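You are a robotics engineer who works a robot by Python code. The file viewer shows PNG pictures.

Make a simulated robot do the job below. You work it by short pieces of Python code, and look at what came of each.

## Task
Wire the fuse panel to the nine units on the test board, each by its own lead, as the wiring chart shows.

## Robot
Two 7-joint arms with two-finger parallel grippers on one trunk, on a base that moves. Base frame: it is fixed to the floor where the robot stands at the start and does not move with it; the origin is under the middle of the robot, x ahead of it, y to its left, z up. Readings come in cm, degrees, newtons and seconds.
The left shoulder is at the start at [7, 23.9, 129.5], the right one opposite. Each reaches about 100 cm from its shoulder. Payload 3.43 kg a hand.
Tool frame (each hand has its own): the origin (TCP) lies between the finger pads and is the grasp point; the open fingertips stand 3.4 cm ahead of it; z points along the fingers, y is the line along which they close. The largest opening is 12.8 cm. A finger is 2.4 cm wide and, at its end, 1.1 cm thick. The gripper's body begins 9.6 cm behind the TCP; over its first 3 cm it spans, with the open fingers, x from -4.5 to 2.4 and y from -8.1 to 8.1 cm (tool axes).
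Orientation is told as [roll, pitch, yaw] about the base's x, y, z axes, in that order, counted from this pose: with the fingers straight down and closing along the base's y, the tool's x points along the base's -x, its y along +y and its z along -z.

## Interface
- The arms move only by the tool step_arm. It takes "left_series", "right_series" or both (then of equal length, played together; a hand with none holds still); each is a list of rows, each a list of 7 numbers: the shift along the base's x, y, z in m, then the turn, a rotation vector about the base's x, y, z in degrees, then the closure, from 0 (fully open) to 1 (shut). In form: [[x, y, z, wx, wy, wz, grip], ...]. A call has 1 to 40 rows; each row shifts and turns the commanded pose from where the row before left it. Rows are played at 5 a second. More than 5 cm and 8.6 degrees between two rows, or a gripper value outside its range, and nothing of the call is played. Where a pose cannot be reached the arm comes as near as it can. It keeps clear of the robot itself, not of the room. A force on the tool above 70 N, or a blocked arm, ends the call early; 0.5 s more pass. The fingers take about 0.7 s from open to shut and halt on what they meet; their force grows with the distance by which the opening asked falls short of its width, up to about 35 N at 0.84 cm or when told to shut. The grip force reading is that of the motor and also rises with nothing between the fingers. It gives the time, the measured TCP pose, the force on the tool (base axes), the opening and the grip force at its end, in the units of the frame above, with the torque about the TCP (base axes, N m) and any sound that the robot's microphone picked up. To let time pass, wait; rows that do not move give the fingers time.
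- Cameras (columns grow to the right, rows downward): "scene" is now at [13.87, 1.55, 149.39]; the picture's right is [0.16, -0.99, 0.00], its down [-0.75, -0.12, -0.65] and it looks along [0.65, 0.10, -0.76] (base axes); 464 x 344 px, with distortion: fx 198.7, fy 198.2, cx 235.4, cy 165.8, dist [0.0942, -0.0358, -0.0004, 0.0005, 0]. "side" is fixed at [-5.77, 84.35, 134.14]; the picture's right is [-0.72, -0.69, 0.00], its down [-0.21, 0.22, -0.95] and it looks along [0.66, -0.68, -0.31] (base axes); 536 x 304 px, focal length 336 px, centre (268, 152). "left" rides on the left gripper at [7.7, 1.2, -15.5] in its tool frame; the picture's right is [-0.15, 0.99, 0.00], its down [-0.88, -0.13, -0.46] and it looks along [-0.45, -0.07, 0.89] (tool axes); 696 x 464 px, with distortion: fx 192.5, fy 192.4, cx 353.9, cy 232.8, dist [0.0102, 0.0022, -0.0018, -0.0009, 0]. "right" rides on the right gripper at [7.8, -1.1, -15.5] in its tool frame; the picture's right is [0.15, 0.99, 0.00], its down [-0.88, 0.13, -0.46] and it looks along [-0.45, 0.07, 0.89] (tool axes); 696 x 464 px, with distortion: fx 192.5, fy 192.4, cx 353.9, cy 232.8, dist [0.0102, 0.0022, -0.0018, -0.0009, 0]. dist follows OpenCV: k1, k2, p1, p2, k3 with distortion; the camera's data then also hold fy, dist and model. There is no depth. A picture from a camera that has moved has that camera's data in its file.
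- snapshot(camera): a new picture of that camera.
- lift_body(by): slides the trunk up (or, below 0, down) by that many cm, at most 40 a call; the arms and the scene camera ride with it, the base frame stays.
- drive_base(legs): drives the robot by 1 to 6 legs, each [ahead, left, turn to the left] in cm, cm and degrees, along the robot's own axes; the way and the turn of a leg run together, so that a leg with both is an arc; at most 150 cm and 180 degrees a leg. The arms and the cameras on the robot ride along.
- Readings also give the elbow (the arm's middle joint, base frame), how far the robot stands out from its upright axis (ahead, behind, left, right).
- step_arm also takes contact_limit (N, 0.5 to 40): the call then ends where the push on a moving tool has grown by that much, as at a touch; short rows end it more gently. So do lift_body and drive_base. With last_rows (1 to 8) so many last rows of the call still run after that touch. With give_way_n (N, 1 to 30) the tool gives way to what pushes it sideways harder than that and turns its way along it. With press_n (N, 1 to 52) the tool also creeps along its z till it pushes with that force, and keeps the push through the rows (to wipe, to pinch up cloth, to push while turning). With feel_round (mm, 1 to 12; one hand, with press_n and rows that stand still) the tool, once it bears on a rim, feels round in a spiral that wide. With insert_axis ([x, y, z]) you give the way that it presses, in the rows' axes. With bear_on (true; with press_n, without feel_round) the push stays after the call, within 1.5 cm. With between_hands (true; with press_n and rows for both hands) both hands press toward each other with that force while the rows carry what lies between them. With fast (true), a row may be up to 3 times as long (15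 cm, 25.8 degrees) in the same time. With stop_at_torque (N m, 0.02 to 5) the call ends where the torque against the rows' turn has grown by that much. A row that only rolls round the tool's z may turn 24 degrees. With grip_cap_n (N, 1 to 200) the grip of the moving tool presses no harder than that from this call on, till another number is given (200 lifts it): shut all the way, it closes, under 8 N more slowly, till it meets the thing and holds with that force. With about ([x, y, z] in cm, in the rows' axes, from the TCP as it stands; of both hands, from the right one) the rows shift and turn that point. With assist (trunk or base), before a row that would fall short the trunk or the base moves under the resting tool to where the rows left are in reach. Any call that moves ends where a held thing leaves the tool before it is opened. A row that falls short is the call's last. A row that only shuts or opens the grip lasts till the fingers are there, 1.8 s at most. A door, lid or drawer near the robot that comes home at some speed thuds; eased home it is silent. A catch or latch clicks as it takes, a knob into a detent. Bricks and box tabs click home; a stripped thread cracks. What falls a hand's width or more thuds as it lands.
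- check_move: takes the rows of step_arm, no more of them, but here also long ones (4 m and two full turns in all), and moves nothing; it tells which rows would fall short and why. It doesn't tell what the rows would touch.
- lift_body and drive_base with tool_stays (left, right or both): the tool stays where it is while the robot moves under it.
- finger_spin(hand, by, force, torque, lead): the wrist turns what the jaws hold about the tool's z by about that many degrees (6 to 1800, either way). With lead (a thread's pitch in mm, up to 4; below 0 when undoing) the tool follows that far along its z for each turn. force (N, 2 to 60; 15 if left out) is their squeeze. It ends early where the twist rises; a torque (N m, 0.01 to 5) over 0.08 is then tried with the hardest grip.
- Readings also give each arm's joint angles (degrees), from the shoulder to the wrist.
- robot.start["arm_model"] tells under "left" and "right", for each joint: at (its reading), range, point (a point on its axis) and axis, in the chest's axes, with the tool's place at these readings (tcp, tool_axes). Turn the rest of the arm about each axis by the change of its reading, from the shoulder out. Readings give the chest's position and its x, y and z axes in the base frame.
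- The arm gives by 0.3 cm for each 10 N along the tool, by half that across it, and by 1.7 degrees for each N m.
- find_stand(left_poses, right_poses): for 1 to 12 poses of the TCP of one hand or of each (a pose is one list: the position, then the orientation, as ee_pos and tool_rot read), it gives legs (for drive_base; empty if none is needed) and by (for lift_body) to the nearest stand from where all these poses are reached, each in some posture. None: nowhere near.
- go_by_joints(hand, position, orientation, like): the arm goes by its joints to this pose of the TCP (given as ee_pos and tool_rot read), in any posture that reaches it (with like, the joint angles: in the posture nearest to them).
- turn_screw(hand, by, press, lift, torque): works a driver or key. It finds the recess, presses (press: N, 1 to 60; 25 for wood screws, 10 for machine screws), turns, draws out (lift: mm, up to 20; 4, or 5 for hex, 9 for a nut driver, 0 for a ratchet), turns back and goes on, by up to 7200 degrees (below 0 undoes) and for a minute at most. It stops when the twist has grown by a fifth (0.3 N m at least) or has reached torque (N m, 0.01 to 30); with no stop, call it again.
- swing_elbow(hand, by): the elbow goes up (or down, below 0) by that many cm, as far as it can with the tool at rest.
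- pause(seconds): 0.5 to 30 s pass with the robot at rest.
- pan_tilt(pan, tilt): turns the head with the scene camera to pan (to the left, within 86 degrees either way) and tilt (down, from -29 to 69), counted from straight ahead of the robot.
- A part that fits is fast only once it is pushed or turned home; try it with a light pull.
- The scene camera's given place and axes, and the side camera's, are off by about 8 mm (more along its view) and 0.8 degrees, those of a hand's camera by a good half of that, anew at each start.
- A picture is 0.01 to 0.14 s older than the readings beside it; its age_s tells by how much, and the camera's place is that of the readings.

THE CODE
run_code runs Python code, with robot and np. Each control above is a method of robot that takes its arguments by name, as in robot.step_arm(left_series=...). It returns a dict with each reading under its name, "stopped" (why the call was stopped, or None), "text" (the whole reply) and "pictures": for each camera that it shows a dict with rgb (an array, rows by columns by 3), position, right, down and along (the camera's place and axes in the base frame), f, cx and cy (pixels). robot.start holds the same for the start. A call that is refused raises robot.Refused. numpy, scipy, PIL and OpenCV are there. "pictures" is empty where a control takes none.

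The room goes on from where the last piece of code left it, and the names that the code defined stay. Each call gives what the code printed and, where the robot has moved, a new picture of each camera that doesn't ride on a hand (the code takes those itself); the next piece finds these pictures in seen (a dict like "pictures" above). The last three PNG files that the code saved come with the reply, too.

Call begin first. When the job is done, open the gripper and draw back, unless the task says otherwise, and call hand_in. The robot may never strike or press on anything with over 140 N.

Request:
begin()

```text
The code runs in /workdir/runs/start0.
clock: 0.0
left_ee_pos: [50.5, 40.76, 127.26]
left_tool_rot: [0.1, 0.0, 0.1]
left_contact_force: [-1.2, 0.1, 0.4]
left_ft_torque: [0.0, -0.01, -0.05]
left_finger_gap: 12.8
left_finger_force: 0.1
left_joint angles: [-24.9, 126.2, 34.5, 107.9, 122.1, -84.2, 34.8]
left_elbow: [20.58, 57.1, 152.72]
right_ee_pos: [36.07, -0.79, 136.85]
right_tool_rot: [0.0, 0.2, 0.0]
right_contact_force: [0.3, 0.0, -0.2]
right_ft_torque: [0.0, 0.0, 0.03]
right_finger_gap: 12.82
right_finger_force: 0.0
right_joint angles: [118.4, 15.4, -67.1, 113.3, -51.7, 103.9, -71.6]
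right_elbow: [43.48, -32.54, 150.67]
trunk travel left (down, up): [-77.5, 16.5]
robot x, y, heading: [-0.11, 0.25, -0.1]
stands out: [55.9, 29.9, 66.5, 39.4]
chest position: [0.51, 0.07, 129.45]
chest axes: [[1.0, 0.0, -0.0033], [0.0, 1.0, -0.0014], [0.0033, 0.0014, 1.0]]
head pan, tilt: [9.1, 49.0]
at 0 s; pictures: scene, side
```

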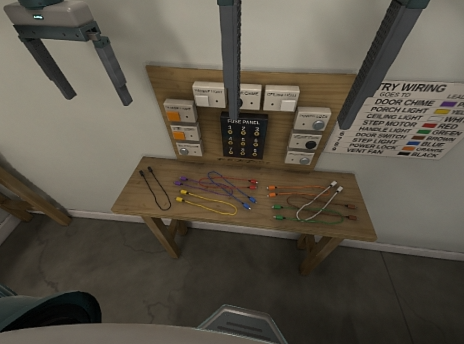

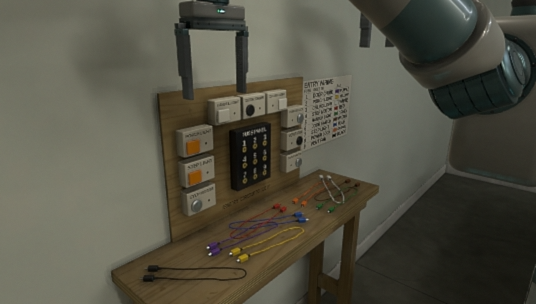

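```python
from PIL import Image
import cv2, json
print({k:(v if k not in('pictures','text') else None) for k,v in robot.start.items()})
def save(p,name,s=1):
    im=Image.fromarray(p['rgb'])
    if s!=1: im=im.resize((int(im.width*s),int(im.height*s)),Image.LANCZOS)
    im.save(name)
for c in ['left','right']:
    r=robot.snapshot(camera=c)
    print(r['text'])
    p=r['pictures'][c]
    print({k:v for k,v in p.items() if k!='rgb'})
    save(p,c+'.png',2)
save(robot.start['pictures']['scene'],'scene.png',3)
```

```text
{'stopped': None, 'text': None, 'clock': 0.0, 'left_ee_pos': [50.5, 40.76, 127.26], 'left_tool_rot': [0.1, 0.0, 0.1], 'left_contact_force': [-1.2, 0.1, 0.4], 'left_ft_torque': [0.0, -0.01, -0.05], 'left_finger_gap': 12.8, 'left_finger_force': 0.1, 'left_joint angles': [-24.9, 126.2, 34.5, 107.9, 122.1, -84.2, 34.8], 'left_elbow': [20.58, 57.1, 152.72], 'right_ee_pos': [36.07, -0.79, 136.85], 'right_tool_rot': [0.0, 0.2, 0.0], 'right_contact_force': [0.3, 0.0, -0.2], 'right_ft_torque': [0.0, 0.0, 0.03], 'right_finger_gap': 12.82, 'right_finger_force': 0.0, 'right_joint angles': [118.4, 15.4, -67.1, 113.3, -51.7, 103.9, -71.6], 'right_elbow': [43.48, -32.54, 150.67], 'trunk travel left (down, up)': [-77.5, 16.5], 'robot x, y, heading': [-0.11, 0.25, -0.1], 'stands out': [55.9, 29.9, 66.5, 39.4], 'chest position': [0.51, 0.07, 129.45], 'chest axes': [[1.0, 0.0, -0.0033], [0.0, 1.0, -0.0014], [0.0033, 0.0014, 1.0]], 'head pan, tilt': [9.1, 49.0], 'pictures': None, 'arm_model': {'left': {'at': [-24.85, 126.15, 34.51, 107.93, 122.09, -84.17, 34.78], 'range': [[-66.0, 170.0], [-23.0, 147.0], [-147.0, 147.0], [2.0, 144.0], [-164.0, 164.0], [-115.0, 115.0], [-172.0, 172.0]], 'point': [[6.57, 16.14, 0.08], [6.57, 23.76, 0.09], [9.73, 34.13, 7.0], [20.18, 57.22, 23.34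], [30.7, 53.29, 24.03], [49.43, 40.33, 21.8], [49.47, 40.34, 16.3]], 'axis': [[0.0, -1.0, -0.0014], [0.9088, 0.0006, -0.4172], [-0.2462, -0.8067, -0.5373], [0.2372, 0.4874, -0.8404], [-0.8183, 0.5665, 0.0975], [-0.5696, -0.8219, -0.0053], [-0.0063, -0.0021, 1.0]], 'slides': [False, False, False, False, False, False, False], 'tcp': [49.58, 40.37, -1.8], 'tool_axes': [[-1.0, -0.001, -0.0063], [-0.001, 1.0, 0.002], [0.0063, 0.0021, -1.0]]}, 'right': {'at': [118.44, 15.45, -67.14, 113.28, -51.74, 103.86, -71.64], 'range': [[-66.0, 170.0], [-23.0, 147.0], [-147.0, 147.0], [2.0, 144.0], [-164.0, 164.0], [-115.0, 115.0], [-172.0, 172.0]], 'point': [[6.57, -16.51, 0.03], [6.57, -24.13, 0.02], [17.44, -27.56, 5.95], [42.9, -32.67, 21.3], [42.17, -22.41, 25.86], [35.13, -1.34, 31.35], [35.16, -1.32, 25.85]], 'axis': [[0.0, -1.0, -0.0014], [0.4792, 0.0013, -0.8777], [0.846, -0.267, 0.4615], [-0.5324, -0.3756, 0.7586], [-0.3075, 0.9208, 0.2401], [-0.9489, -0.3154, -0.0059], [0.0054, 0.0024, -1.0]], 'slides': [False, False, False, False, False, False, False], 'tcp': [35.26, -1.28, 7.75], 'tool_axes': [[-1.0, -0.0004, -0.0054], [-0.0004, 1.0, 0.0024], [0.0054, 0.0024, -1.0]]}}}
taken
{'position': array([ 42.62,  41.92, 142.67]), 'right': array([ 0.1455,  0.9894, -0.0024]), 'down': array([ 0.8802, -0.1283,  0.4568]), 'along': array([ 0.4517, -0.0685, -0.8895]), 'f': 192.5, 'cx': 353.9, 'cy': 232.8, 'fy': 192.4, 'dist': array([ 0.0102,  0.0022, -0.0018, -0.0009,  0.    ]), 'model': 'radial', 'age_s': 0.09}
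taken
{'position': array([ 28.37,  -1.97, 152.53]), 'right': array([-1.471e-01,  9.892e-01,  1.000e-04]), 'down': array([0.8807, 0.1309, 0.4554]), 'along': array([ 0.4504,  0.0671, -0.8903]), 'f': 192.5, 'cx': 353.9, 'cy': 232.8, 'fy': 192.4, 'dist': array([ 0.0102,  0.0022, -0.0018, -0.0009,  0.    ]), 'model': 'radial', 'age_s': 0.099}
at 0 s; pictures: left.png, right.png, scene.png
```

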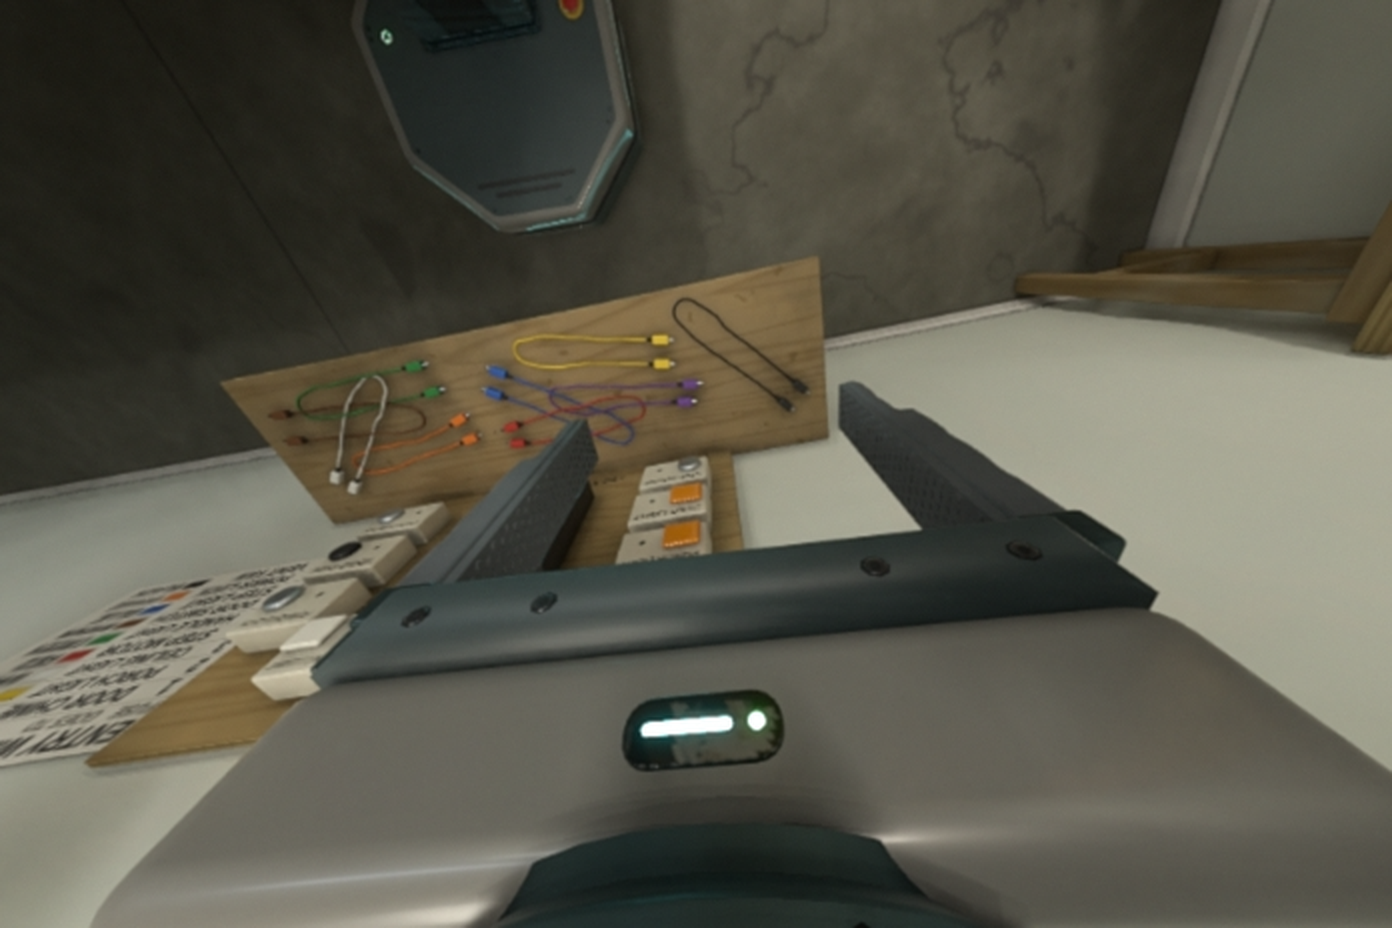

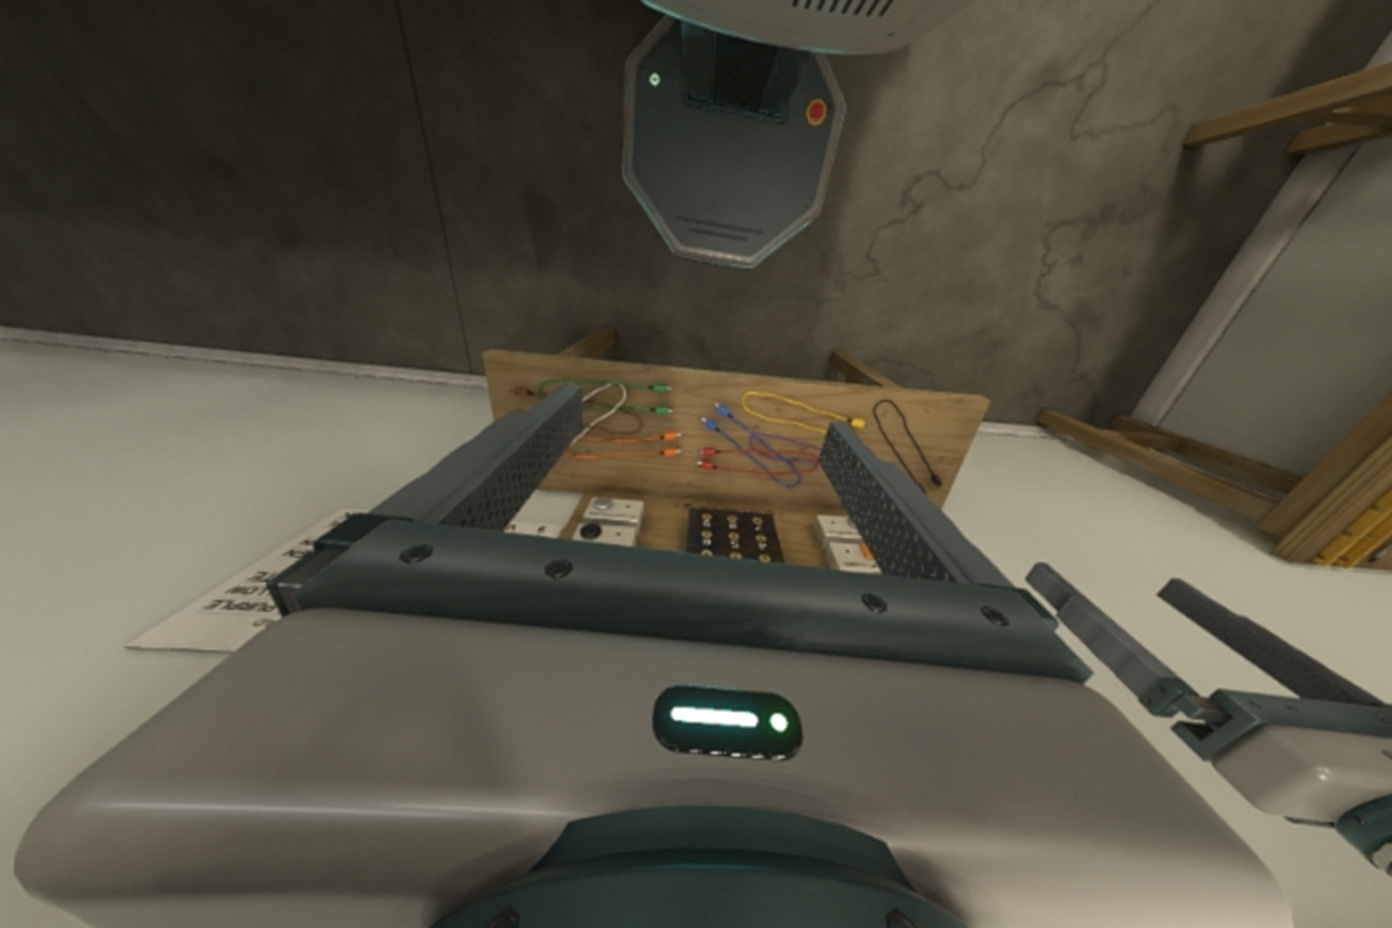

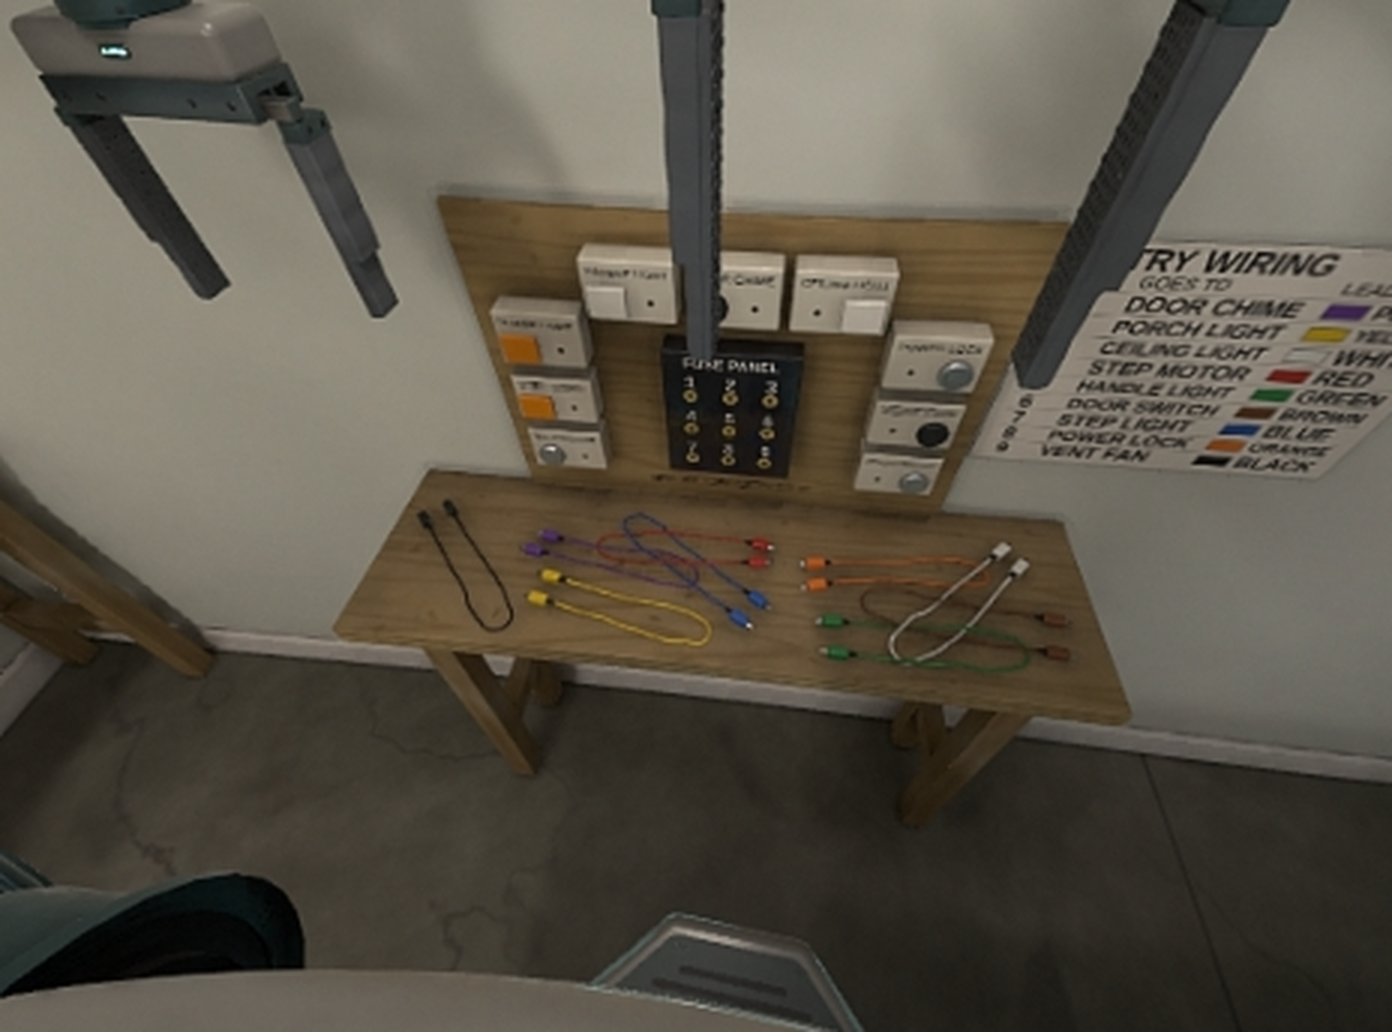

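```python
from scipy.spatial.transform import Rotation as Rot
from scipy.optimize import least_squares
np.set_printoptions(precision=2,suppress=True,linewidth=150)
def Kd(p):
    K=np.array([[p['f'],0,p['cx']],[0,p.get('fy',p['f']),p['cy']],[0,0,1.]])
    d=np.array(p.get('dist',np.zeros(5)),float)
    return K,d
def Rc(p):
    M=np.array([p['right'],p['down'],p['along']],float).T
    U,_,V=np.linalg.svd(M); return U@V
def ray(p,uv):
    K,d=Kd(p)
    n=cv2.undistortPointsIter(np.array([[uv]],float),K,d,None,None,(3,50,1e-9))[0,0]
    v=Rc(p)@np.array([n[0],n[1],1.]); return np.array(p['position'],float),v/np.linalg.norm(v)
def proj(p,X):
    K,d=Kd(p); X=np.atleast_2d(np.array(X,float))
    c=(X-np.array(p['position']))@Rc(p)
    uv,_=cv2.projectPoints(c,np.zeros(3),np.zeros(3),K,d); uv=uv[:,0]
    return uv[0] if len(uv)==1 else uv
def tri(obs):
    A=np.zeros((3,3));b=np.zeros(3);rs=[]
    for p,uv in obs:
        o,v=ray(p,uv); M=np.eye(3)-np.outer(v,v); A+=M;b+=M@o; rs.append((o,M))
    X=np.linalg.solve(A,b)
    return X,[round(float(np.linalg.norm(M@(X-o))),2) for o,M in rs]
def onplane(p,uv,ax,val):
    o,v=ray(p,uv); return o+v*(val-o[ax])/v[ax]
S0=robot.start['pictures']['scene']; D0=robot.start['pictures']['side']
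L0=robot.snapshot(camera='left')['pictures']['left']; R0=robot.snapshot(camera='right')['pictures']['right']
def u(x,y,s): return ((x+.5)/s-.5,(y+.5)/s-.5)
print('FL',tri([(S0,u(335,630,3)),(L0,u(819,257,2)),(R0,u(988,398,2))]))
print('FR',tri([(S0,u(1130,712,3)),(L0,u(222,383,2)),(R0,u(484,352,2)),(D0,(379,186))]))
print('BL',tri([(S0,u(430,470,3)),(L0,u(828,437,2)),(D0,(111,270))]))
print('BR',tri([(S0,u(1062,522,3)),(L0,u(335,522,2))]))
print('board TL',tri([(S0,u(440,198,3)),(D0,(159,93))]))
print('sock5',tri([(S0,u(729,431,3)),(D0,(255,160)),(R0,u(733,537,2))]))
print('sock9',tri([(S0,u(764,463,3)),(D0,(265,172)),(R0,u(707,520,2))]))
print('sock7',tri([(S0,u(692,457,3)),(D0,(244,179)),(R0,u(758,522,2))]))
save(D0,'side.png',3)
```

```text
FL (array([44.2 , 57.58, 76.3 ]), [1.74, 1.03, 0.9])
FR (array([ 49.47, -42.04,  77.34]), [1.1, 0.9, 0.75, 1.46])
BL (array([74.66, 59.03, 76.65]), [1.3, 1.4, 1.14])
BR (array([ 78.6 , -41.8 ,  76.89]), [0.71, 0.71])
board TL (array([ 75.82,  40.38, 121.12]), [0.53, 0.53])
sock5 (array([72.16,  8.71, 95.35]), [0.82, 0.97, 0.89])
sock9 (array([72.63,  3.73, 89.65]), [0.87, 0.63, 0.74])
sock7 (array([71.99, 13.94, 89.87]), [0.99, 1.11, 1.01])
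at 0 s; pictures: side.png
```

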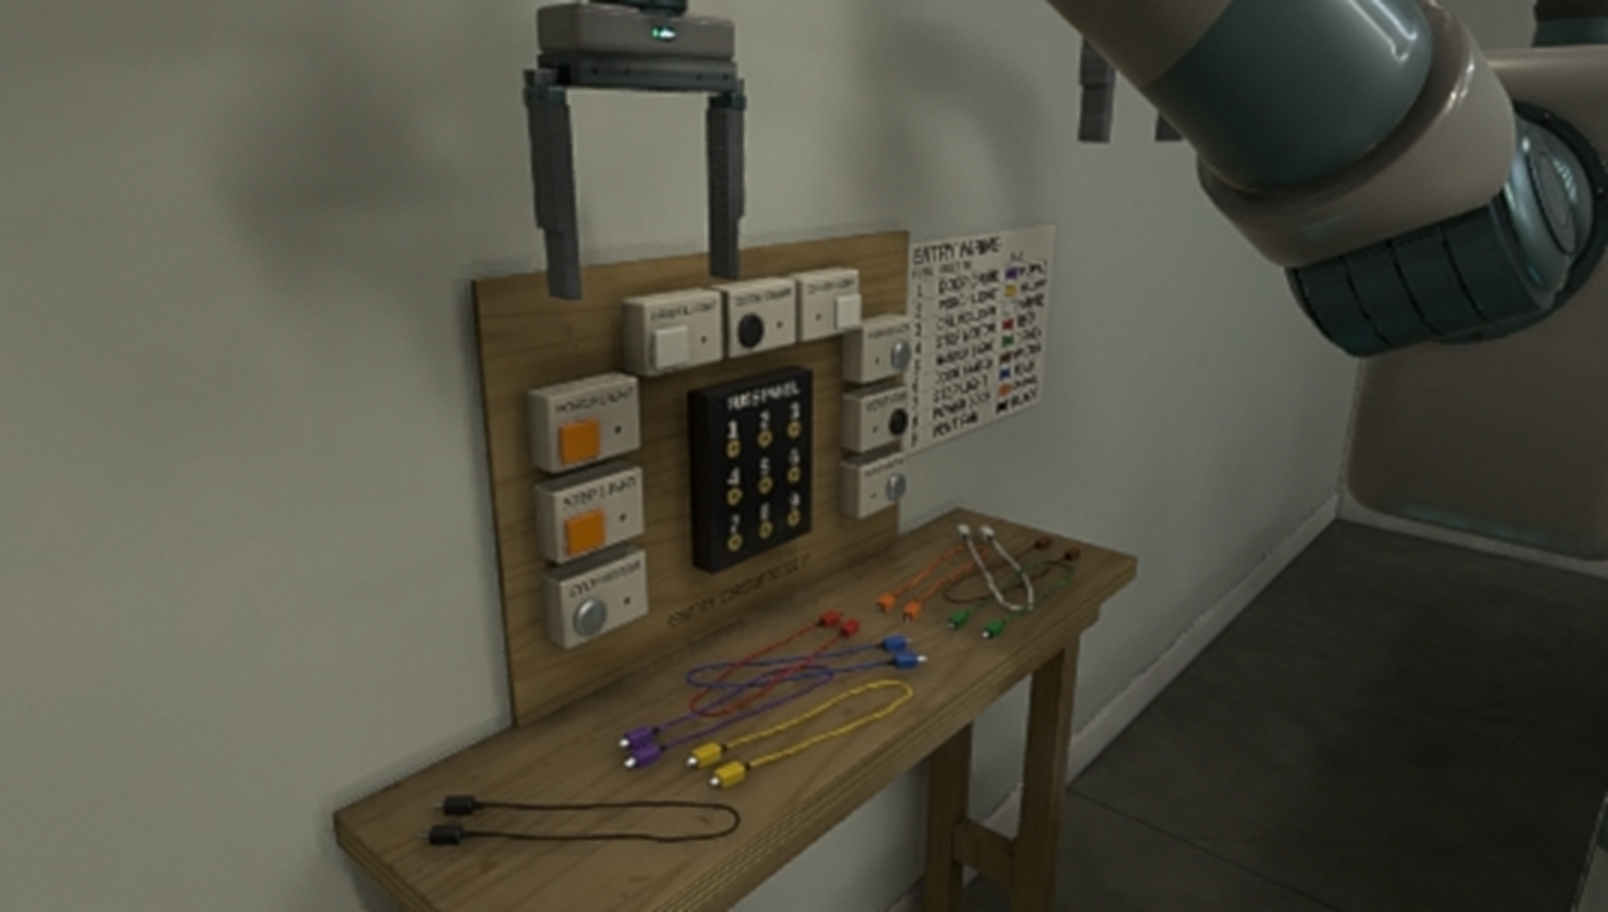

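```python
import time
B0=np.diag([-1.,1,-1])
def R_of(rpy): return Rot.from_euler('xyz',rpy,degrees=True).as_matrix()@B0
def rpy_of(R): return Rot.from_matrix(R@B0).as_euler('xyz',degrees=True)
ST=dict(robot.start)
def upd(r):
    for k,v in r.items():
        if k not in('pictures',): ST[k]=v
    return r
def pose(h): return np.array(ST[h+'_ee_pos'],float),R_of(ST[h+'_tool_rot'])
AM=robot.start['arm_model']
def fk(h,q,full=False):
    m=AM[h]; R=np.eye(3); t=np.zeros(3); pts=[]
    for i in range(7):
        a=np.array(m['axis'][i]); a/=np.linalg.norm(a); p=np.array(m['point'][i])
        pts.append(R@p+t)
        Ri=Rot.from_rotvec(a*np.radians(q[i]-m['at'][i])).as_matrix()
        t=R@(p-Ri@p)+t; R=R@Ri
    P=R@np.array(m['tcp'])+t; RT=R@np.array(m['tool_axes']).T
    C=np.array(ST['chest axes']).T; c=np.array(ST['chest position'])
    if full: return C@P+c,C@RT,[C@p+c for p in pts]
    return C@P+c,C@RT
for h in('left','right'): print(fk(h,ST[h+'_joint angles']),pose(h))
def toolR(yaw,tilt,camup=True):
    # fingers lean by tilt from straight down toward heading yaw; camup: camera on upper side
    R=Rot.from_euler('z',yaw,degrees=True).as_matrix()@Rot.from_euler('y',-tilt,degrees=True).as_matrix()@B0
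    return R@np.diag([-1.,-1,1]) if camup else R
def ik(h,P,R,q0,w=0.002):
    rg=np.array(AM[h]['range']); 
    def f(q):
        p,r=fk(h,q)
        return np.r_[p-P,20*Rot.from_matrix(r@R.T).as_rotvec(),w*(q-q0)]
    s=least_squares(f,np.clip(q0,rg[:,0]+3.1,rg[:,1]-3.1),bounds=(rg[:,0]+3,rg[:,1]-3),max_nfev=60)
    return s.x,np.linalg.norm(s.fun[:6])
def iks(h,P,R,n=12):
    rg=np.array(AM[h]['range']); rng=np.random.default_rng(0); out=[]
    for i in range(n):
        q0=rg[:,0]+(rg[:,1]-rg[:,0])*rng.uniform(.15,.85,7)
        q,e=ik(h,np.array(P,float),R,q0)
        if e<0.1: out.append((q,fk(h,q,True)[2][3]))
    return out
t=time.time()
for h in('left','right'):
  for cu in(True,False):
    print(h,cu)
    for q,e in iks(h,[69,8,95],toolR(0,55,cu),8): print(q.round(),e.round())
print(time.time()-t)
for n,uv in dict(k1=(425,520),k2=(449,508),p1=(549,537),p2=(533,549),y1=(550,576),y2=(538,598),r1=(762,545),r2=(760,562),b1=(757,599),b2=(740,618),o1=(812,564),o2=(815,584),g1=(829,621),g2=(835,652),w1=(1000,551),w2=(1019,567),n1=(1053,619),n2=(1057,654)).items():
    print(n,onplane(S0,u(*uv,3),2,77.7))
```

```text
(array([ 50.09,  40.44, 127.41]), array([[-1., -0.,  0.],
       [-0.,  1.,  0.],
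       [-0.,  0., -1.]])) (array([ 50.5 ,  40.76, 127.26]), array([[-1., -0., -0.],
       [-0.,  1.,  0.],
       [ 0.,  0., -1.]]))
(array([ 35.76,  -1.19, 137.07]), array([[-1., -0.,  0.],
       [-0.,  1.,  0.],
       [-0.,  0., -1.]])) (array([ 36.07,  -0.79, 136.85]), array([[-1.,  0., -0.],
       [ 0.,  1.,  0.],
       [ 0.,  0., -1.]]))
left True
[  95.   16. -133.  110.   20.  -72.  -53.] [ 49.  34. 131.]
[  17.   -9.  -17.  110.  -18.  -75. -166.] [23. 16. 90.]
[  91.   19. -127.  109. -161.   74.  121.] [ 48.  35. 128.]
[  91.   19. -127.  109. -161.   74.  121.] [ 48.  35. 128.]
[ 57.  27. -81. 110.   6. -83. -99.] [ 41.  41. 108.]
left False
[  91.   19. -127.  110. -161.   74.  -59.] [ 48.  35. 128.]
[ 38.  20. -55. 110.  -3. -84.  57.] [34. 36. 98.]
[ 15. -20.  -7. 110. -21. -70.  -1.] [20.  9. 92.]
[  91.   19. -127.  110. -161.   74.  -58.] [ 48.  35. 128.]
[  91.   19. -128.  110. -161.   74.  -58.] [ 48.  35. 129.]
right True
[ 102.  -13. -142.   94.   39.  -64.  -40.] [ 48. -12. 136.]
[  21.  -20.  -29.   94.  -33.  -73. -153.] [24. -8. 93.]
[  76.    5. -106.   94. -161.   84.  104.] [ 49. -24. 118.]
[  50.    4.  -72.   94.   -4.  -89. -108.] [ 40. -24. 102.]
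right False
[  34.   -5.  -51.   94.  161.   84. -130.] [ 33. -18.  95.]
[ 21. -20. -29.  94. -33. -73.  27.] [24. -8. 93.]
[ 25. -14. -36.  94. -29. -77.  35.] [ 27. -12.  93.]
[ 21. -20. -29.  94. -33. -73.  27.] [24. -8. 93.]
[  76.    5. -106.   94. -161.   84.  -76.] [ 49. -24. 118.]
[  80.    3. -111.   94. -158.   82.  -71.] [ 49. -23. 121.]
3.7449121475219727
k1 [63.9  52.73 77.7 ]
k2 [66.69 50.28 77.7 ]
p1 [63.66 33.41 77.7 ]
p2 [61.18 34.97 77.7 ]
y1 [57.03 30.97 77.7 ]
y2 [53.33 31.39 77.7 ]
r1 [67.2   1.78 77.7 ]
r2 [64.11  1.76 77.7 ]
b1 [57.87  1.56 77.7 ]
b2 [54.57  3.52 77.7 ]
o1 [64.97 -5.67 77.7 ]
o2 [61.62 -6.23 77.7 ]
g1 [56.07 -8.29 77.7 ]
g2 [51.69 -9.13 77.7 ]
w1 [ 71.73 -32.19  77.7 ]
w2 [ 69.27 -34.32  77.7 ]
n1 [ 61.39 -37.1   77.7 ]
n2 [ 56.26 -36.49  77.7 ]
at 0 s; pictures: none, as the robot has not moved
```

```python
def brief(r,h=None):
    hs=[h] if h else ['left','right']
    for h in hs:
        print(h,'pos',r[h+'_ee_pos'],'rot',r[h+'_tool_rot'],'F',r[h+'_contact_force'],'gap',r[h+'_finger_gap'],'gf',r[h+'_finger_force'],'q',np.round(r[h+'_joint angles']),'elb',r[h+'_elbow'])
    if r.get('stopped'): print('STOPPED',r['stopped'])
def gbj(h,P,R,like=None):
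    kw={} if like is None else dict(like=[float(x) for x in like])
    r=upd(robot.go_by_joints(hand=h,position=[float(x) for x in P],orientation=[float(x) for x in rpy_of(R)],**kw)); brief(r,h); return r
def snap(c): return robot.snapshot(camera=c)['pictures'][c]
for h,P in(('right',[48,-30,112]),('left',[48,28,112])):
    q,e=ik(h,np.array(P,float),toolR(0,60),np.array([50,30,-70,110,10,-70,-90.]))
    print(q,e,fk(h,q,True)[2][3])
    try:
        r=gbj(h,P,toolR(0,60),q); print(r['text'][:300])
    except robot.Refused as e: print(e)
L1=snap('left');R1=snap('right'); save(L1,'left.png',2);save(R1,'right.png',2)
```

```text
[  52.6    78.32  -53.99  141.     48.13  -60.27 -118.4 ] 8.889304478268109 [ 17.2  -65.47 124.18]
it found no way there; nothing moved
[  45.58   68.6   -40.61  141.     50.82  -74.7  -121.11] 9.385980635844367 [ 21.39  62.94 118.93]
it found no way there; nothing moved
at 0 s; pictures: scene, side, left.png, right.png
```

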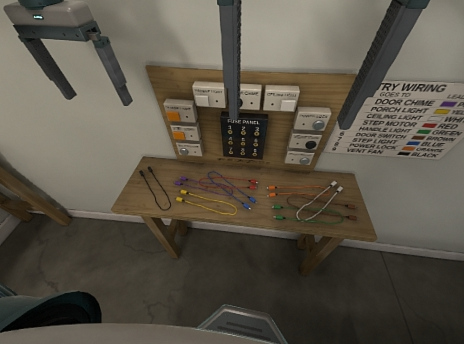

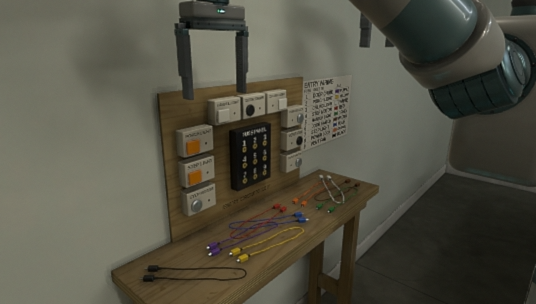

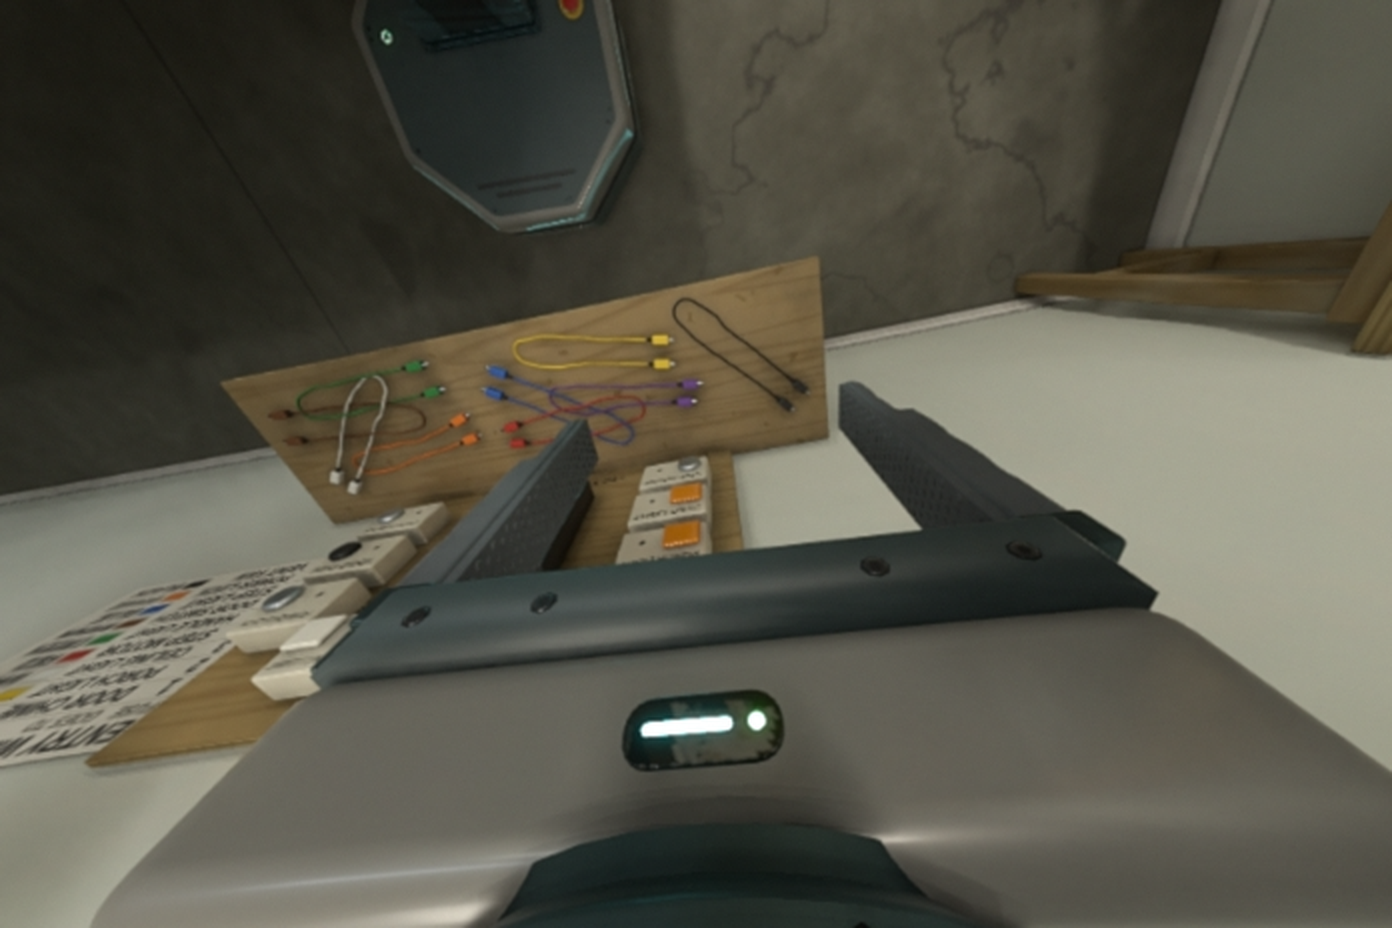

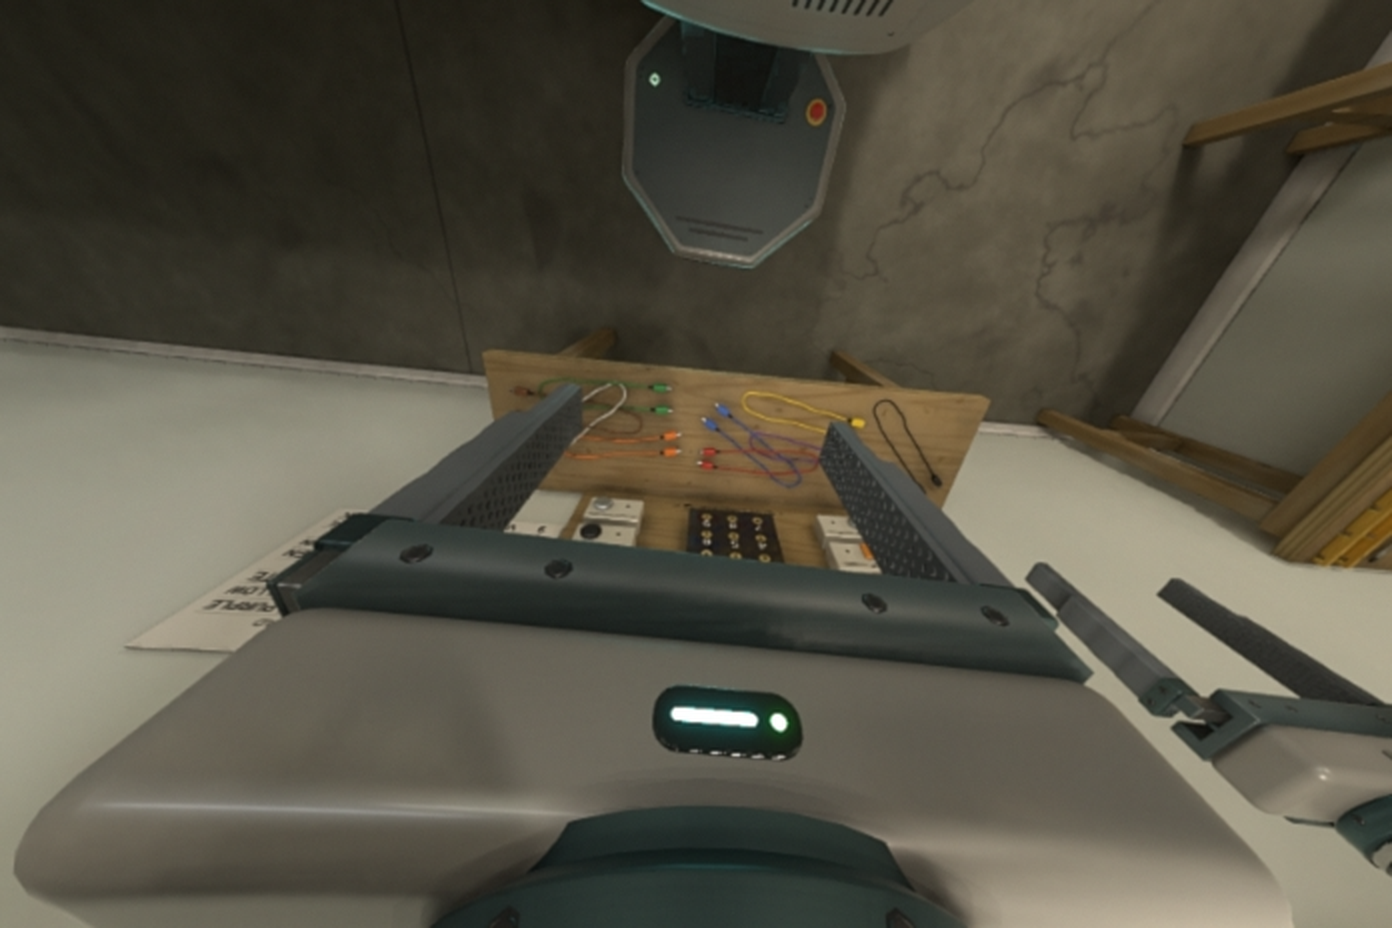

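```python
QN=np.array([50,25,-70,90,0,-60,-90.])
def ikb(h,P,R,off,q0=QN):
    return ik(h,np.array(P,float)-off,R,q0)
tests={'right':[([57,31,78],90),([63,34,78],90),([64,-6,78],100),([52,-9,78],100),([65,52,78],50),([69,8,90],0),([69,-13,86],0),([69,-3,111],0),([69,29,86],0),([69,18,111],0),([70,-33,78],-35),([60,-37,78],-90)],
'left':[([66,2,78],-90),([55,3,78],-120),([60,-37,78],-90),([70,-33,78],-35),([65,52,78],50),([69,8,90],0),([69,-13,86],0),([69,-3,111],0),([69,29,86],0),([69,18,111],0)]}
for off in ([0,8,0],[-10,8,-10],[-10,8,0],[-18,8,-10]):
    print(off)
    for h in tests:
        for P,yaw in tests[h]:
            q,e=ikb(h,P,toolR(yaw,45),np.array(off))
            print('  ',h,P,yaw,q.round(),round(e,1),(fk(h,q,True)[2][3]+off).round())
```

```text
[0, 8, 0]
   right [57, 31, 78] 90 [  77.   -6. -133.   66.  -11.   10.  -84.] 0.0 [ 48.  -9. 117.]
   right [63, 34, 78] 90 [  70.  -12. -125.   42.  -23.   27.  -79.] 0.0 [ 45.  -4. 113.]
   right [64, -6, 78] 100 [  70.   30. -114.   61.  -30.   49. -106.] 0.0 [ 43. -35. 115.]
   right [52, -9, 78] 100 [  74.   43. -123.   88.  -33.   32. -104.] 0.0 [ 39. -43. 118.]
   right [65, 52, 78] 50 [  52.  -20.  -90.   45.   28.  -26. -143.] 7.5 [ 38.   2. 105.]
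   right [69, 8, 90] 0 [  54.   15.  -78.   97.   12.  -84. -103.] 0.0 [ 42. -24. 106.]
   right [69, -13, 86] 0 [  51.   40.  -78.  104.   15.  -66. -105.] 0.0 [ 35. -41. 108.]
   right [69, -3, 111] 0 [  71.   29.  -69.  115.   35.  -96. -108.] 0.0 [ 44. -34. 118.]
   right [69, 29, 86] 0 [  53.  -14.  -79.   61.    5.  -77. -102.] 0.0 [ 40.  -2. 105.]
   right [69, 18, 111] 0 [  72.    1.  -70.   96.   26. -103. -106.] 0.0 [ 48. -14. 117.]
   right [70, -33, 78] -35 [ 42.  42. -69.  86.   9. -70. -88.] 0.0 [ 31. -43. 105.]
   right [60, -37, 78] -90 [  36.   32.  -52.   79.    9. -108.  -61.] 0.0 [ 31. -37. 100.]
   left [66, 2, 78] -90 [  73.   12. -121.   60.  -24.   29.  -90.] 0.0 [ 47.  38. 115.]
   left [55, 3, 78] -120 [  74.   13. -122.   67.  -31.   44. -104.] 0.0 [ 47.  38. 116.]
   left [60, -37, 78] -90 [  61.  -20. -110.   48.   56.  -13. -169.] 8.4 [ 41.  14. 109.]
   left [70, -33, 78] -35 [  53.  -20.  -90.   42.   19.  -29. -126.] 8.0 [ 38.  14. 106.]
   left [65, 52, 78] 50 [ 38.  43. -65.  90.   9. -82. -79.] 0.0 [ 29.  59. 104.]
   left [69, 8, 90] 0 [  54.   15.  -78.   97.   12.  -84. -103.] 0.0 [ 42.  40. 106.]
   left [69, -13, 86] 0 [  53.  -14.  -79.   62.    5.  -77. -102.] 0.0 [ 40.  18. 105.]
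   left [69, -3, 111] 0 [  72.    0.  -70.   94.   26. -103. -106.] 0.0 [ 48.  29. 117.]
   left [69, 29, 86] 0 [  51.   40.  -78.  104.   15.  -66. -106.] 0.0 [ 34.  57. 108.]
   left [69, 18, 111] 0 [  71.   28.  -69.  115.   35.  -97. -108.] 0.0 [ 45.  49. 118.]
[-10, 8, -10]
   right [57, 31, 78] 90 [  82.   -7. -125.   53.  -21.   29.  -74.] 0.0 [ 39.  -8. 112.]
   right [63, 34, 78] 90 [ 70. -20. -95.  13. -50.  52. -78.] 0.8 [ 34.   2. 106.]
   right [64, -6, 78] 100 [  76.   21. -109.   39.  -30.   67. -104.] 0.0 [ 37. -29. 109.]
   right [52, -9, 78] 100 [  82.   40. -118.   79.  -33.   47.  -97.] 0.0 [ 31. -41. 113.]
   right [65, 52, 78] 50 [  64.  -20.  -90.   41.   46.  -25. -153.] 9.1 [ 32.   2. 102.]
   right [69, 8, 90] 0 [  66.   11.  -72.   84.   24.  -80. -113.] 0.0 [ 36. -22. 103.]
   right [69, -13, 86] 0 [  62.   36.  -73.   93.   29.  -66. -118.] 0.0 [ 30. -38. 103.]
   right [69, -3, 111] 0 [  81.   23.  -63.   94.   42.  -92. -123.] 0.0 [ 37. -30. 114.]
   right [69, 29, 86] 0 [  65.  -19.  -71.   45.   14.  -70. -113.] 0.0 [ 33.   1. 104.]
   right [69, 18, 111] 0 [  82.   -3.  -63.   74.   32.  -94. -119.] 0.0 [ 40. -11. 115.]
   right [70, -33, 78] -35 [  54.   37.  -66.   76.   19.  -71. -101.] 0.0 [ 27. -40. 100.]
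   right [60, -37, 78] -90 [  51.   27.  -52.   66.   11. -109.  -70.] 0.0 [ 29. -33.  96.]
   left [66, 2, 78] -90 [  77.    5. -114.   39.  -27.   49.  -87.] 0.0 [ 39.  33. 109.]
   left [55, 3, 78] -120 [  79.    8. -115.   50.  -30.   63. -103.] 0.0 [ 39.  35. 110.]
   left [60, -37, 78] -90 [  72.  -20. -111.   47.   65.  -13. -169.] 10.6 [ 34.  14. 106.]
   left [70, -33, 78] -35 [  65.  -20.  -90.   38.   36.  -27. -135.] 9.8 [ 32.  14. 103.]
   left [65, 52, 78] 50 [ 51.  39. -62.  81.  16. -84. -90.] 0.0 [25. 56. 99.]
   left [69, 8, 90] 0 [  66.   12.  -72.   84.   24.  -80. -113.] 0.0 [ 36.  38. 103.]
   left [69, -13, 86] 0 [  65.  -19.  -71.   46.   14.  -71. -113.] 0.0 [ 33.  15. 104.]
   left [69, -3, 111] 0 [  82.   -4.  -63.   72.   31.  -94. -119.] 0.0 [ 39.  26. 115.]
   left [69, 29, 86] 0 [  62.   36.  -73.   93.   29.  -66. -118.] 0.0 [ 30.  54. 103.]
   left [69, 18, 111] 0 [  81.   22.  -63.   94.   41.  -92. -122.] 0.0 [ 38.  45. 114.]
[-10, 8, 0]
   right [57, 31, 78] 90 [  66.  -12. -118.   30.  -28.   37.  -83.] 0.0 [ 34.  -4. 112.]
   right [63, 34, 78] 90 [ 61. -20. -93.  11. -53.  42. -84.] 3.6 [ 31.   2. 111.]
   right [64, -6, 78] 100 [  64.    9. -103.   10.  -31.   74. -116.] 1.0 [ 35. -20. 110.]
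   right [52, -9, 78] 100 [  70.   34. -114.   65.  -31.   48. -106.] 0.0 [ 32. -38. 116.]
   right [65, 52, 78] 50 [  56.  -20.  -90.   36.   39.  -19. -153.] 12.0 [ 30.   2. 108.]
   right [69, 8, 90] 0 [  59.   10.  -75.   76.   17.  -71. -111.] 0.0 [ 34. -20. 108.]
   right [69, -13, 86] 0 [  57.   33.  -77.   84.   22.  -56. -114.] 0.0 [ 29. -37. 109.]
   right [69, -3, 111] 0 [  73.   25.  -67.   95.   35.  -85. -119.] 0.0 [ 36. -31. 119.]
   right [69, 29, 86] 0 [  64.  -20.  -90.   36.   22.  -56. -102.] 1.1 [ 32.   2. 112.]
   right [69, 18, 111] 0 [  74.   -2.  -68.   75.   26.  -89. -116.] 0.0 [ 39. -12. 119.]
   right [70, -33, 78] -35 [ 50.  31. -68.  62.  13. -60. -97.] 0.0 [ 27. -36. 106.]
   right [60, -37, 78] -90 [ 48.  22. -55.  51.   9. -96. -66.] 0.0 [ 29. -30. 104.]
   left [66, 2, 78] -90 [  64.   -6. -108.   10.  -27.   57. -100.] 1.1 [ 35.  25. 110.]
   left [55, 3, 78] -120 [  66.   -1. -112.   24.  -33.   71. -114.] 0.0 [ 36.  28. 111.]
   left [60, -37, 78] -90 [  62.  -20. -111.   41.   56.   -9. -169.] 12.8 [ 31.  14. 110.]
   left [70, -33, 78] -35 [  57.  -20.  -90.   33.   29.  -21. -134.] 12.7 [ 30.  14. 108.]
   left [65, 52, 78] 50 [ 46.  33. -64.  68.  11. -73. -87.] 0.0 [ 25.  53. 105.]
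   left [69, 8, 90] 0 [  59.   10.  -75.   77.   17.  -71. -111.] 0.0 [ 34.  36. 108.]
   left [69, -13, 86] 0 [  64.  -20.  -90.   35.   22.  -56. -103.] 0.9 [ 32.  14. 112.]
   left [69, -3, 111] 0 [  74.   -3.  -68.   74.   26.  -89. -116.] 0.0 [ 38.  27. 119.]
   left [69, 29, 86] 0 [  57.   33.  -77.   84.   22.  -56. -114.] 0.0 [ 29.  52. 109.]
   left [69, 18, 111] 0 [  73.   24.  -67.   95.   35.  -85. -119.] 0.0 [ 36.  46. 119.]
[-18, 8, -10]
   right [57, 31, 78] 90 [  71.  -19. -109.   10.  -32.   53.  -83.] 1.2 [ 26.   1. 106.]
   right [63, 34, 78] 90 [  71.  -20. -101.   10.  -43.   44.  -80.] 5.8 [ 26.   2. 106.]
   right [64, -6, 78] 100 [  73.    9. -104.   10.  -32.   75. -110.] 3.3 [ 30. -19. 106.]
   right [52, -9, 78] 100 [  78.   30. -112.   55.  -30.   60. -102.] 0.0 [ 27. -35. 110.]
   right [65, 52, 78] 50 [  66.  -20.  -90.   34.   54.  -20. -161.] 13.3 [ 25.   2. 103.]
   right [69, 8, 90] 0 [  69.    5.  -70.   63.   26.  -69. -122.] 0.0 [ 29. -17. 105.]
   right [69, -13, 86] 0 [  65.   28.  -71.   73.   34.  -58. -128.] 0.0 [ 25. -33. 104.]
   right [69, -3, 111] 0 [  82.   17.  -61.   74.   40.  -83. -133.] 0.0 [ 31. -26. 115.]
   right [69, 29, 86] 0 [  74.  -20.  -90.   30.   36.  -50. -112.] 3.1 [ 27.   2. 109.]
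   right [69, 18, 111] 0 [  85.  -10.  -60.   50.   30.  -81. -130.] 0.0 [ 31.  -6. 118.]
   right [70, -33, 78] -35 [  60.   26.  -64.   51.   20.  -60. -110.] 0.0 [ 24. -32. 101.]
   right [60, -37, 78] -90 [ 63.  15. -56.  33.  11. -92. -75.] 0.0 [ 27. -25. 102.]
   left [66, 2, 78] -90 [  74.   -6. -118.   10.  -19.   58.  -94.] 3.5 [ 29.  25. 106.]
   left [55, 3, 78] -120 [  73.   -6. -104.   10.  -38.   82. -113.] 1.8 [ 29.  24. 106.]
   left [60, -37, 78] -90 [  72.  -20. -112.   41.   64.  -10. -169.] 14.5 [ 26.  14. 106.]
   left [70, -33, 78] -35 [  66.  -20.  -90.   31.   42.  -21. -142.] 14.2 [ 25.  14. 104.]
   left [65, 52, 78] 50 [ 57.  29. -62.  58.  16. -74. -97.] 0.0 [ 23.  50. 100.]
   left [69, 8, 90] 0 [  69.    5.  -70.   63.   26.  -69. -122.] 0.0 [ 29.  33. 105.]
   left [69, -13, 86] 0 [  74.  -20.  -90.   30.   36.  -50. -112.] 2.9 [ 27.  14. 109.]
   left [69, -3, 111] 0 [  86.  -11.  -60.   48.   30.  -80. -130.] 0.0 [ 31.  21. 118.]
   left [69, 29, 86] 0 [  65.   28.  -71.   73.   34.  -58. -128.] 0.0 [ 25.  49. 104.]
   left [69, 18, 111] 0 [  82.   16.  -61.   74.   40.  -83. -132.] 0.0 [ 31.  41. 115.]
at 0 s; pictures: none, as the robot has not moved
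```

```python
r=upd(robot.drive_base(legs=[[-3,8,0]])); print(r['text'])
for h,P in(('right',[54,-25,103]),('left',[54,36,103])):
    q,e=ik(h,np.array(P,float),toolR(0,45),QN)
    print(q,e,fk(h,q,True)[2][3])
    try:
        r=gbj(h,P,toolR(0,45),q); print(r['text'][:200])
    except robot.Refused as e: print(e)
```

```text
clock: 2.0
left_ee_pos: [47.5, 48.48, 127.21]
left_tool_rot: [0.1, 0.1, 0.0]
left_contact_force: [0.1, -0.1, 0.4]
left_ft_torque: [0.01, -0.04, 0.01]
left_finger_gap: 12.8
left_finger_force: 0.0
left_joint angles: [-24.9, 126.2, 34.5, 107.9, 122.1, -84.2, 34.7]
left_elbow: [17.78, 65.64, 152.51]
right_ee_pos: [33.28, 6.9, 136.85]
right_tool_rot: [0.0, 0.3, 0.0]
right_contact_force: [-0.1, -0.1, -0.2]
right_ft_torque: [0.05, -0.01, -0.01]
right_finger_gap: 12.82
right_finger_force: 0.0
right_joint angles: [118.4, 15.5, -67.1, 113.3, -51.7, 103.9, -71.6]
right_elbow: [40.41, -24.38, 150.67]
trunk travel left (down, up): [-77.5, 16.5]
robot x, y, heading: [-2.76, 7.97, -0.0]
stands out: [56.0, 29.9, 66.2, 39.7]
chest position: [-2.45, 7.95, 129.47]
chest axes: [[1.0, -0.0008, -0.004], [0.0008, 1.0, 0.0003], [0.004, -0.0003, 1.0]]
head pan, tilt: [9.1, 49.0]
[  57.17   67.39  -70.17  136.03   31.54  -74.4  -108.19] 0.0008299306342647489 [ 20.89 -54.55 119.85]
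right pos [53.99, -24.88, 103.09] rot [0.1, 44.9, -179.9] F [-0.9, -0.6, 0.7] gap 12.82 gf 0.0 q [  55.   68.  -69.  136.   31.  -74. -109.] elb [20.2, -54.55, 120.0]
clock: 8.0
left_ee_pos: [47.58, 48.7, 127.14]
left_tool_rot: [0.1, 0.1, 0.0]
left_contact_force: [-0.1, -1.1, 0.6]
left_ft_torque: [-0.01, -0.01, -0.03]
left_finger_gap: 12.8
left_finger_force: 0.0
le
[  57.76   60.05  -71.2   137.22   29.11  -82.04 -104.88] 0.0007349190124963773 [ 24.95  67.42 117.9 ]
left pos [53.95, 35.98, 103.0] rot [-0.2, 44.9, 179.9] F [0.2, 0.5, 0.9] gap 12.8 gf 0.2 q [  57.   60.  -70.  138.   29.  -84. -105.] elb [25.02, 67.72, 117.34]
clock: 13.8
left_ee_pos: [53.95, 35.98, 103.0]
left_tool_rot: [-0.2, 44.9, 179.9]
left_contact_force: [0.2, 0.5, 0.9]
left_ft_torque: [-0.02, -0.01, 0.01]
left_finger_gap: 12.8
left_finger_force: 0.2
at 14 s; pictures: scene, side
```

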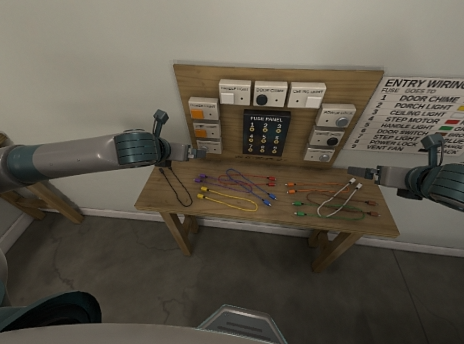

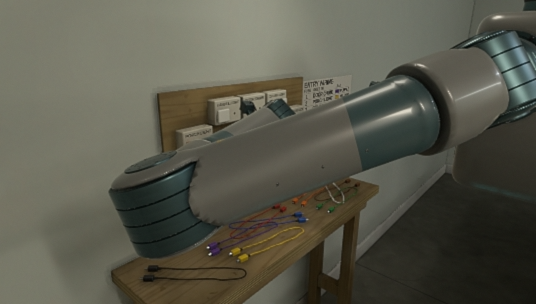

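```python
L1=snap('left');R1=snap('right'); save(L1,'left.png',2);save(R1,'right.png',2)
GR={'left':0.,'right':0.}
def mkrows(P0,R0,P1,R1,g,step=3.0,rstep=6.0,n=None):
    d=(np.array(P1,float)-P0); w=np.degrees(Rot.from_matrix(R1@R0.T).as_rotvec())
    if n is None: n=max(1,int(np.ceil(max(np.linalg.norm(d)/step,np.linalg.norm(w)/rstep))))
    return [[float(x) for x in np.r_[d/n/100,w/n,g]] for _ in range(n)]
def mv(h,P=None,R=None,g=None,step=3.0,rstep=6.0,quiet=False,**kw):
    P0,R0=pose(h)
    if P is None: P=P0
    if R is None: R=R0
    if g is not None: GR[h]=g
    rows=mkrows(P0,R0,P,R,GR[h],step,rstep)
    for i in range(0,len(rows),40):
        r=upd(robot.step_arm(**{h+'_series':rows[i:i+40]},**kw))
        if r['stopped']: break
    P2,R2=pose(h)
    err=np.linalg.norm(P2-P); rerr=np.degrees(Rot.from_matrix(R2@R.T).magnitude())
    if not quiet or r['stopped'] or err>0.4 or rerr>1.5: brief(r,h); print('   err',(P2-P).round(2),round(rerr,1))
    return r
```

```text
at 14 s; pictures: left.png, right.png
```

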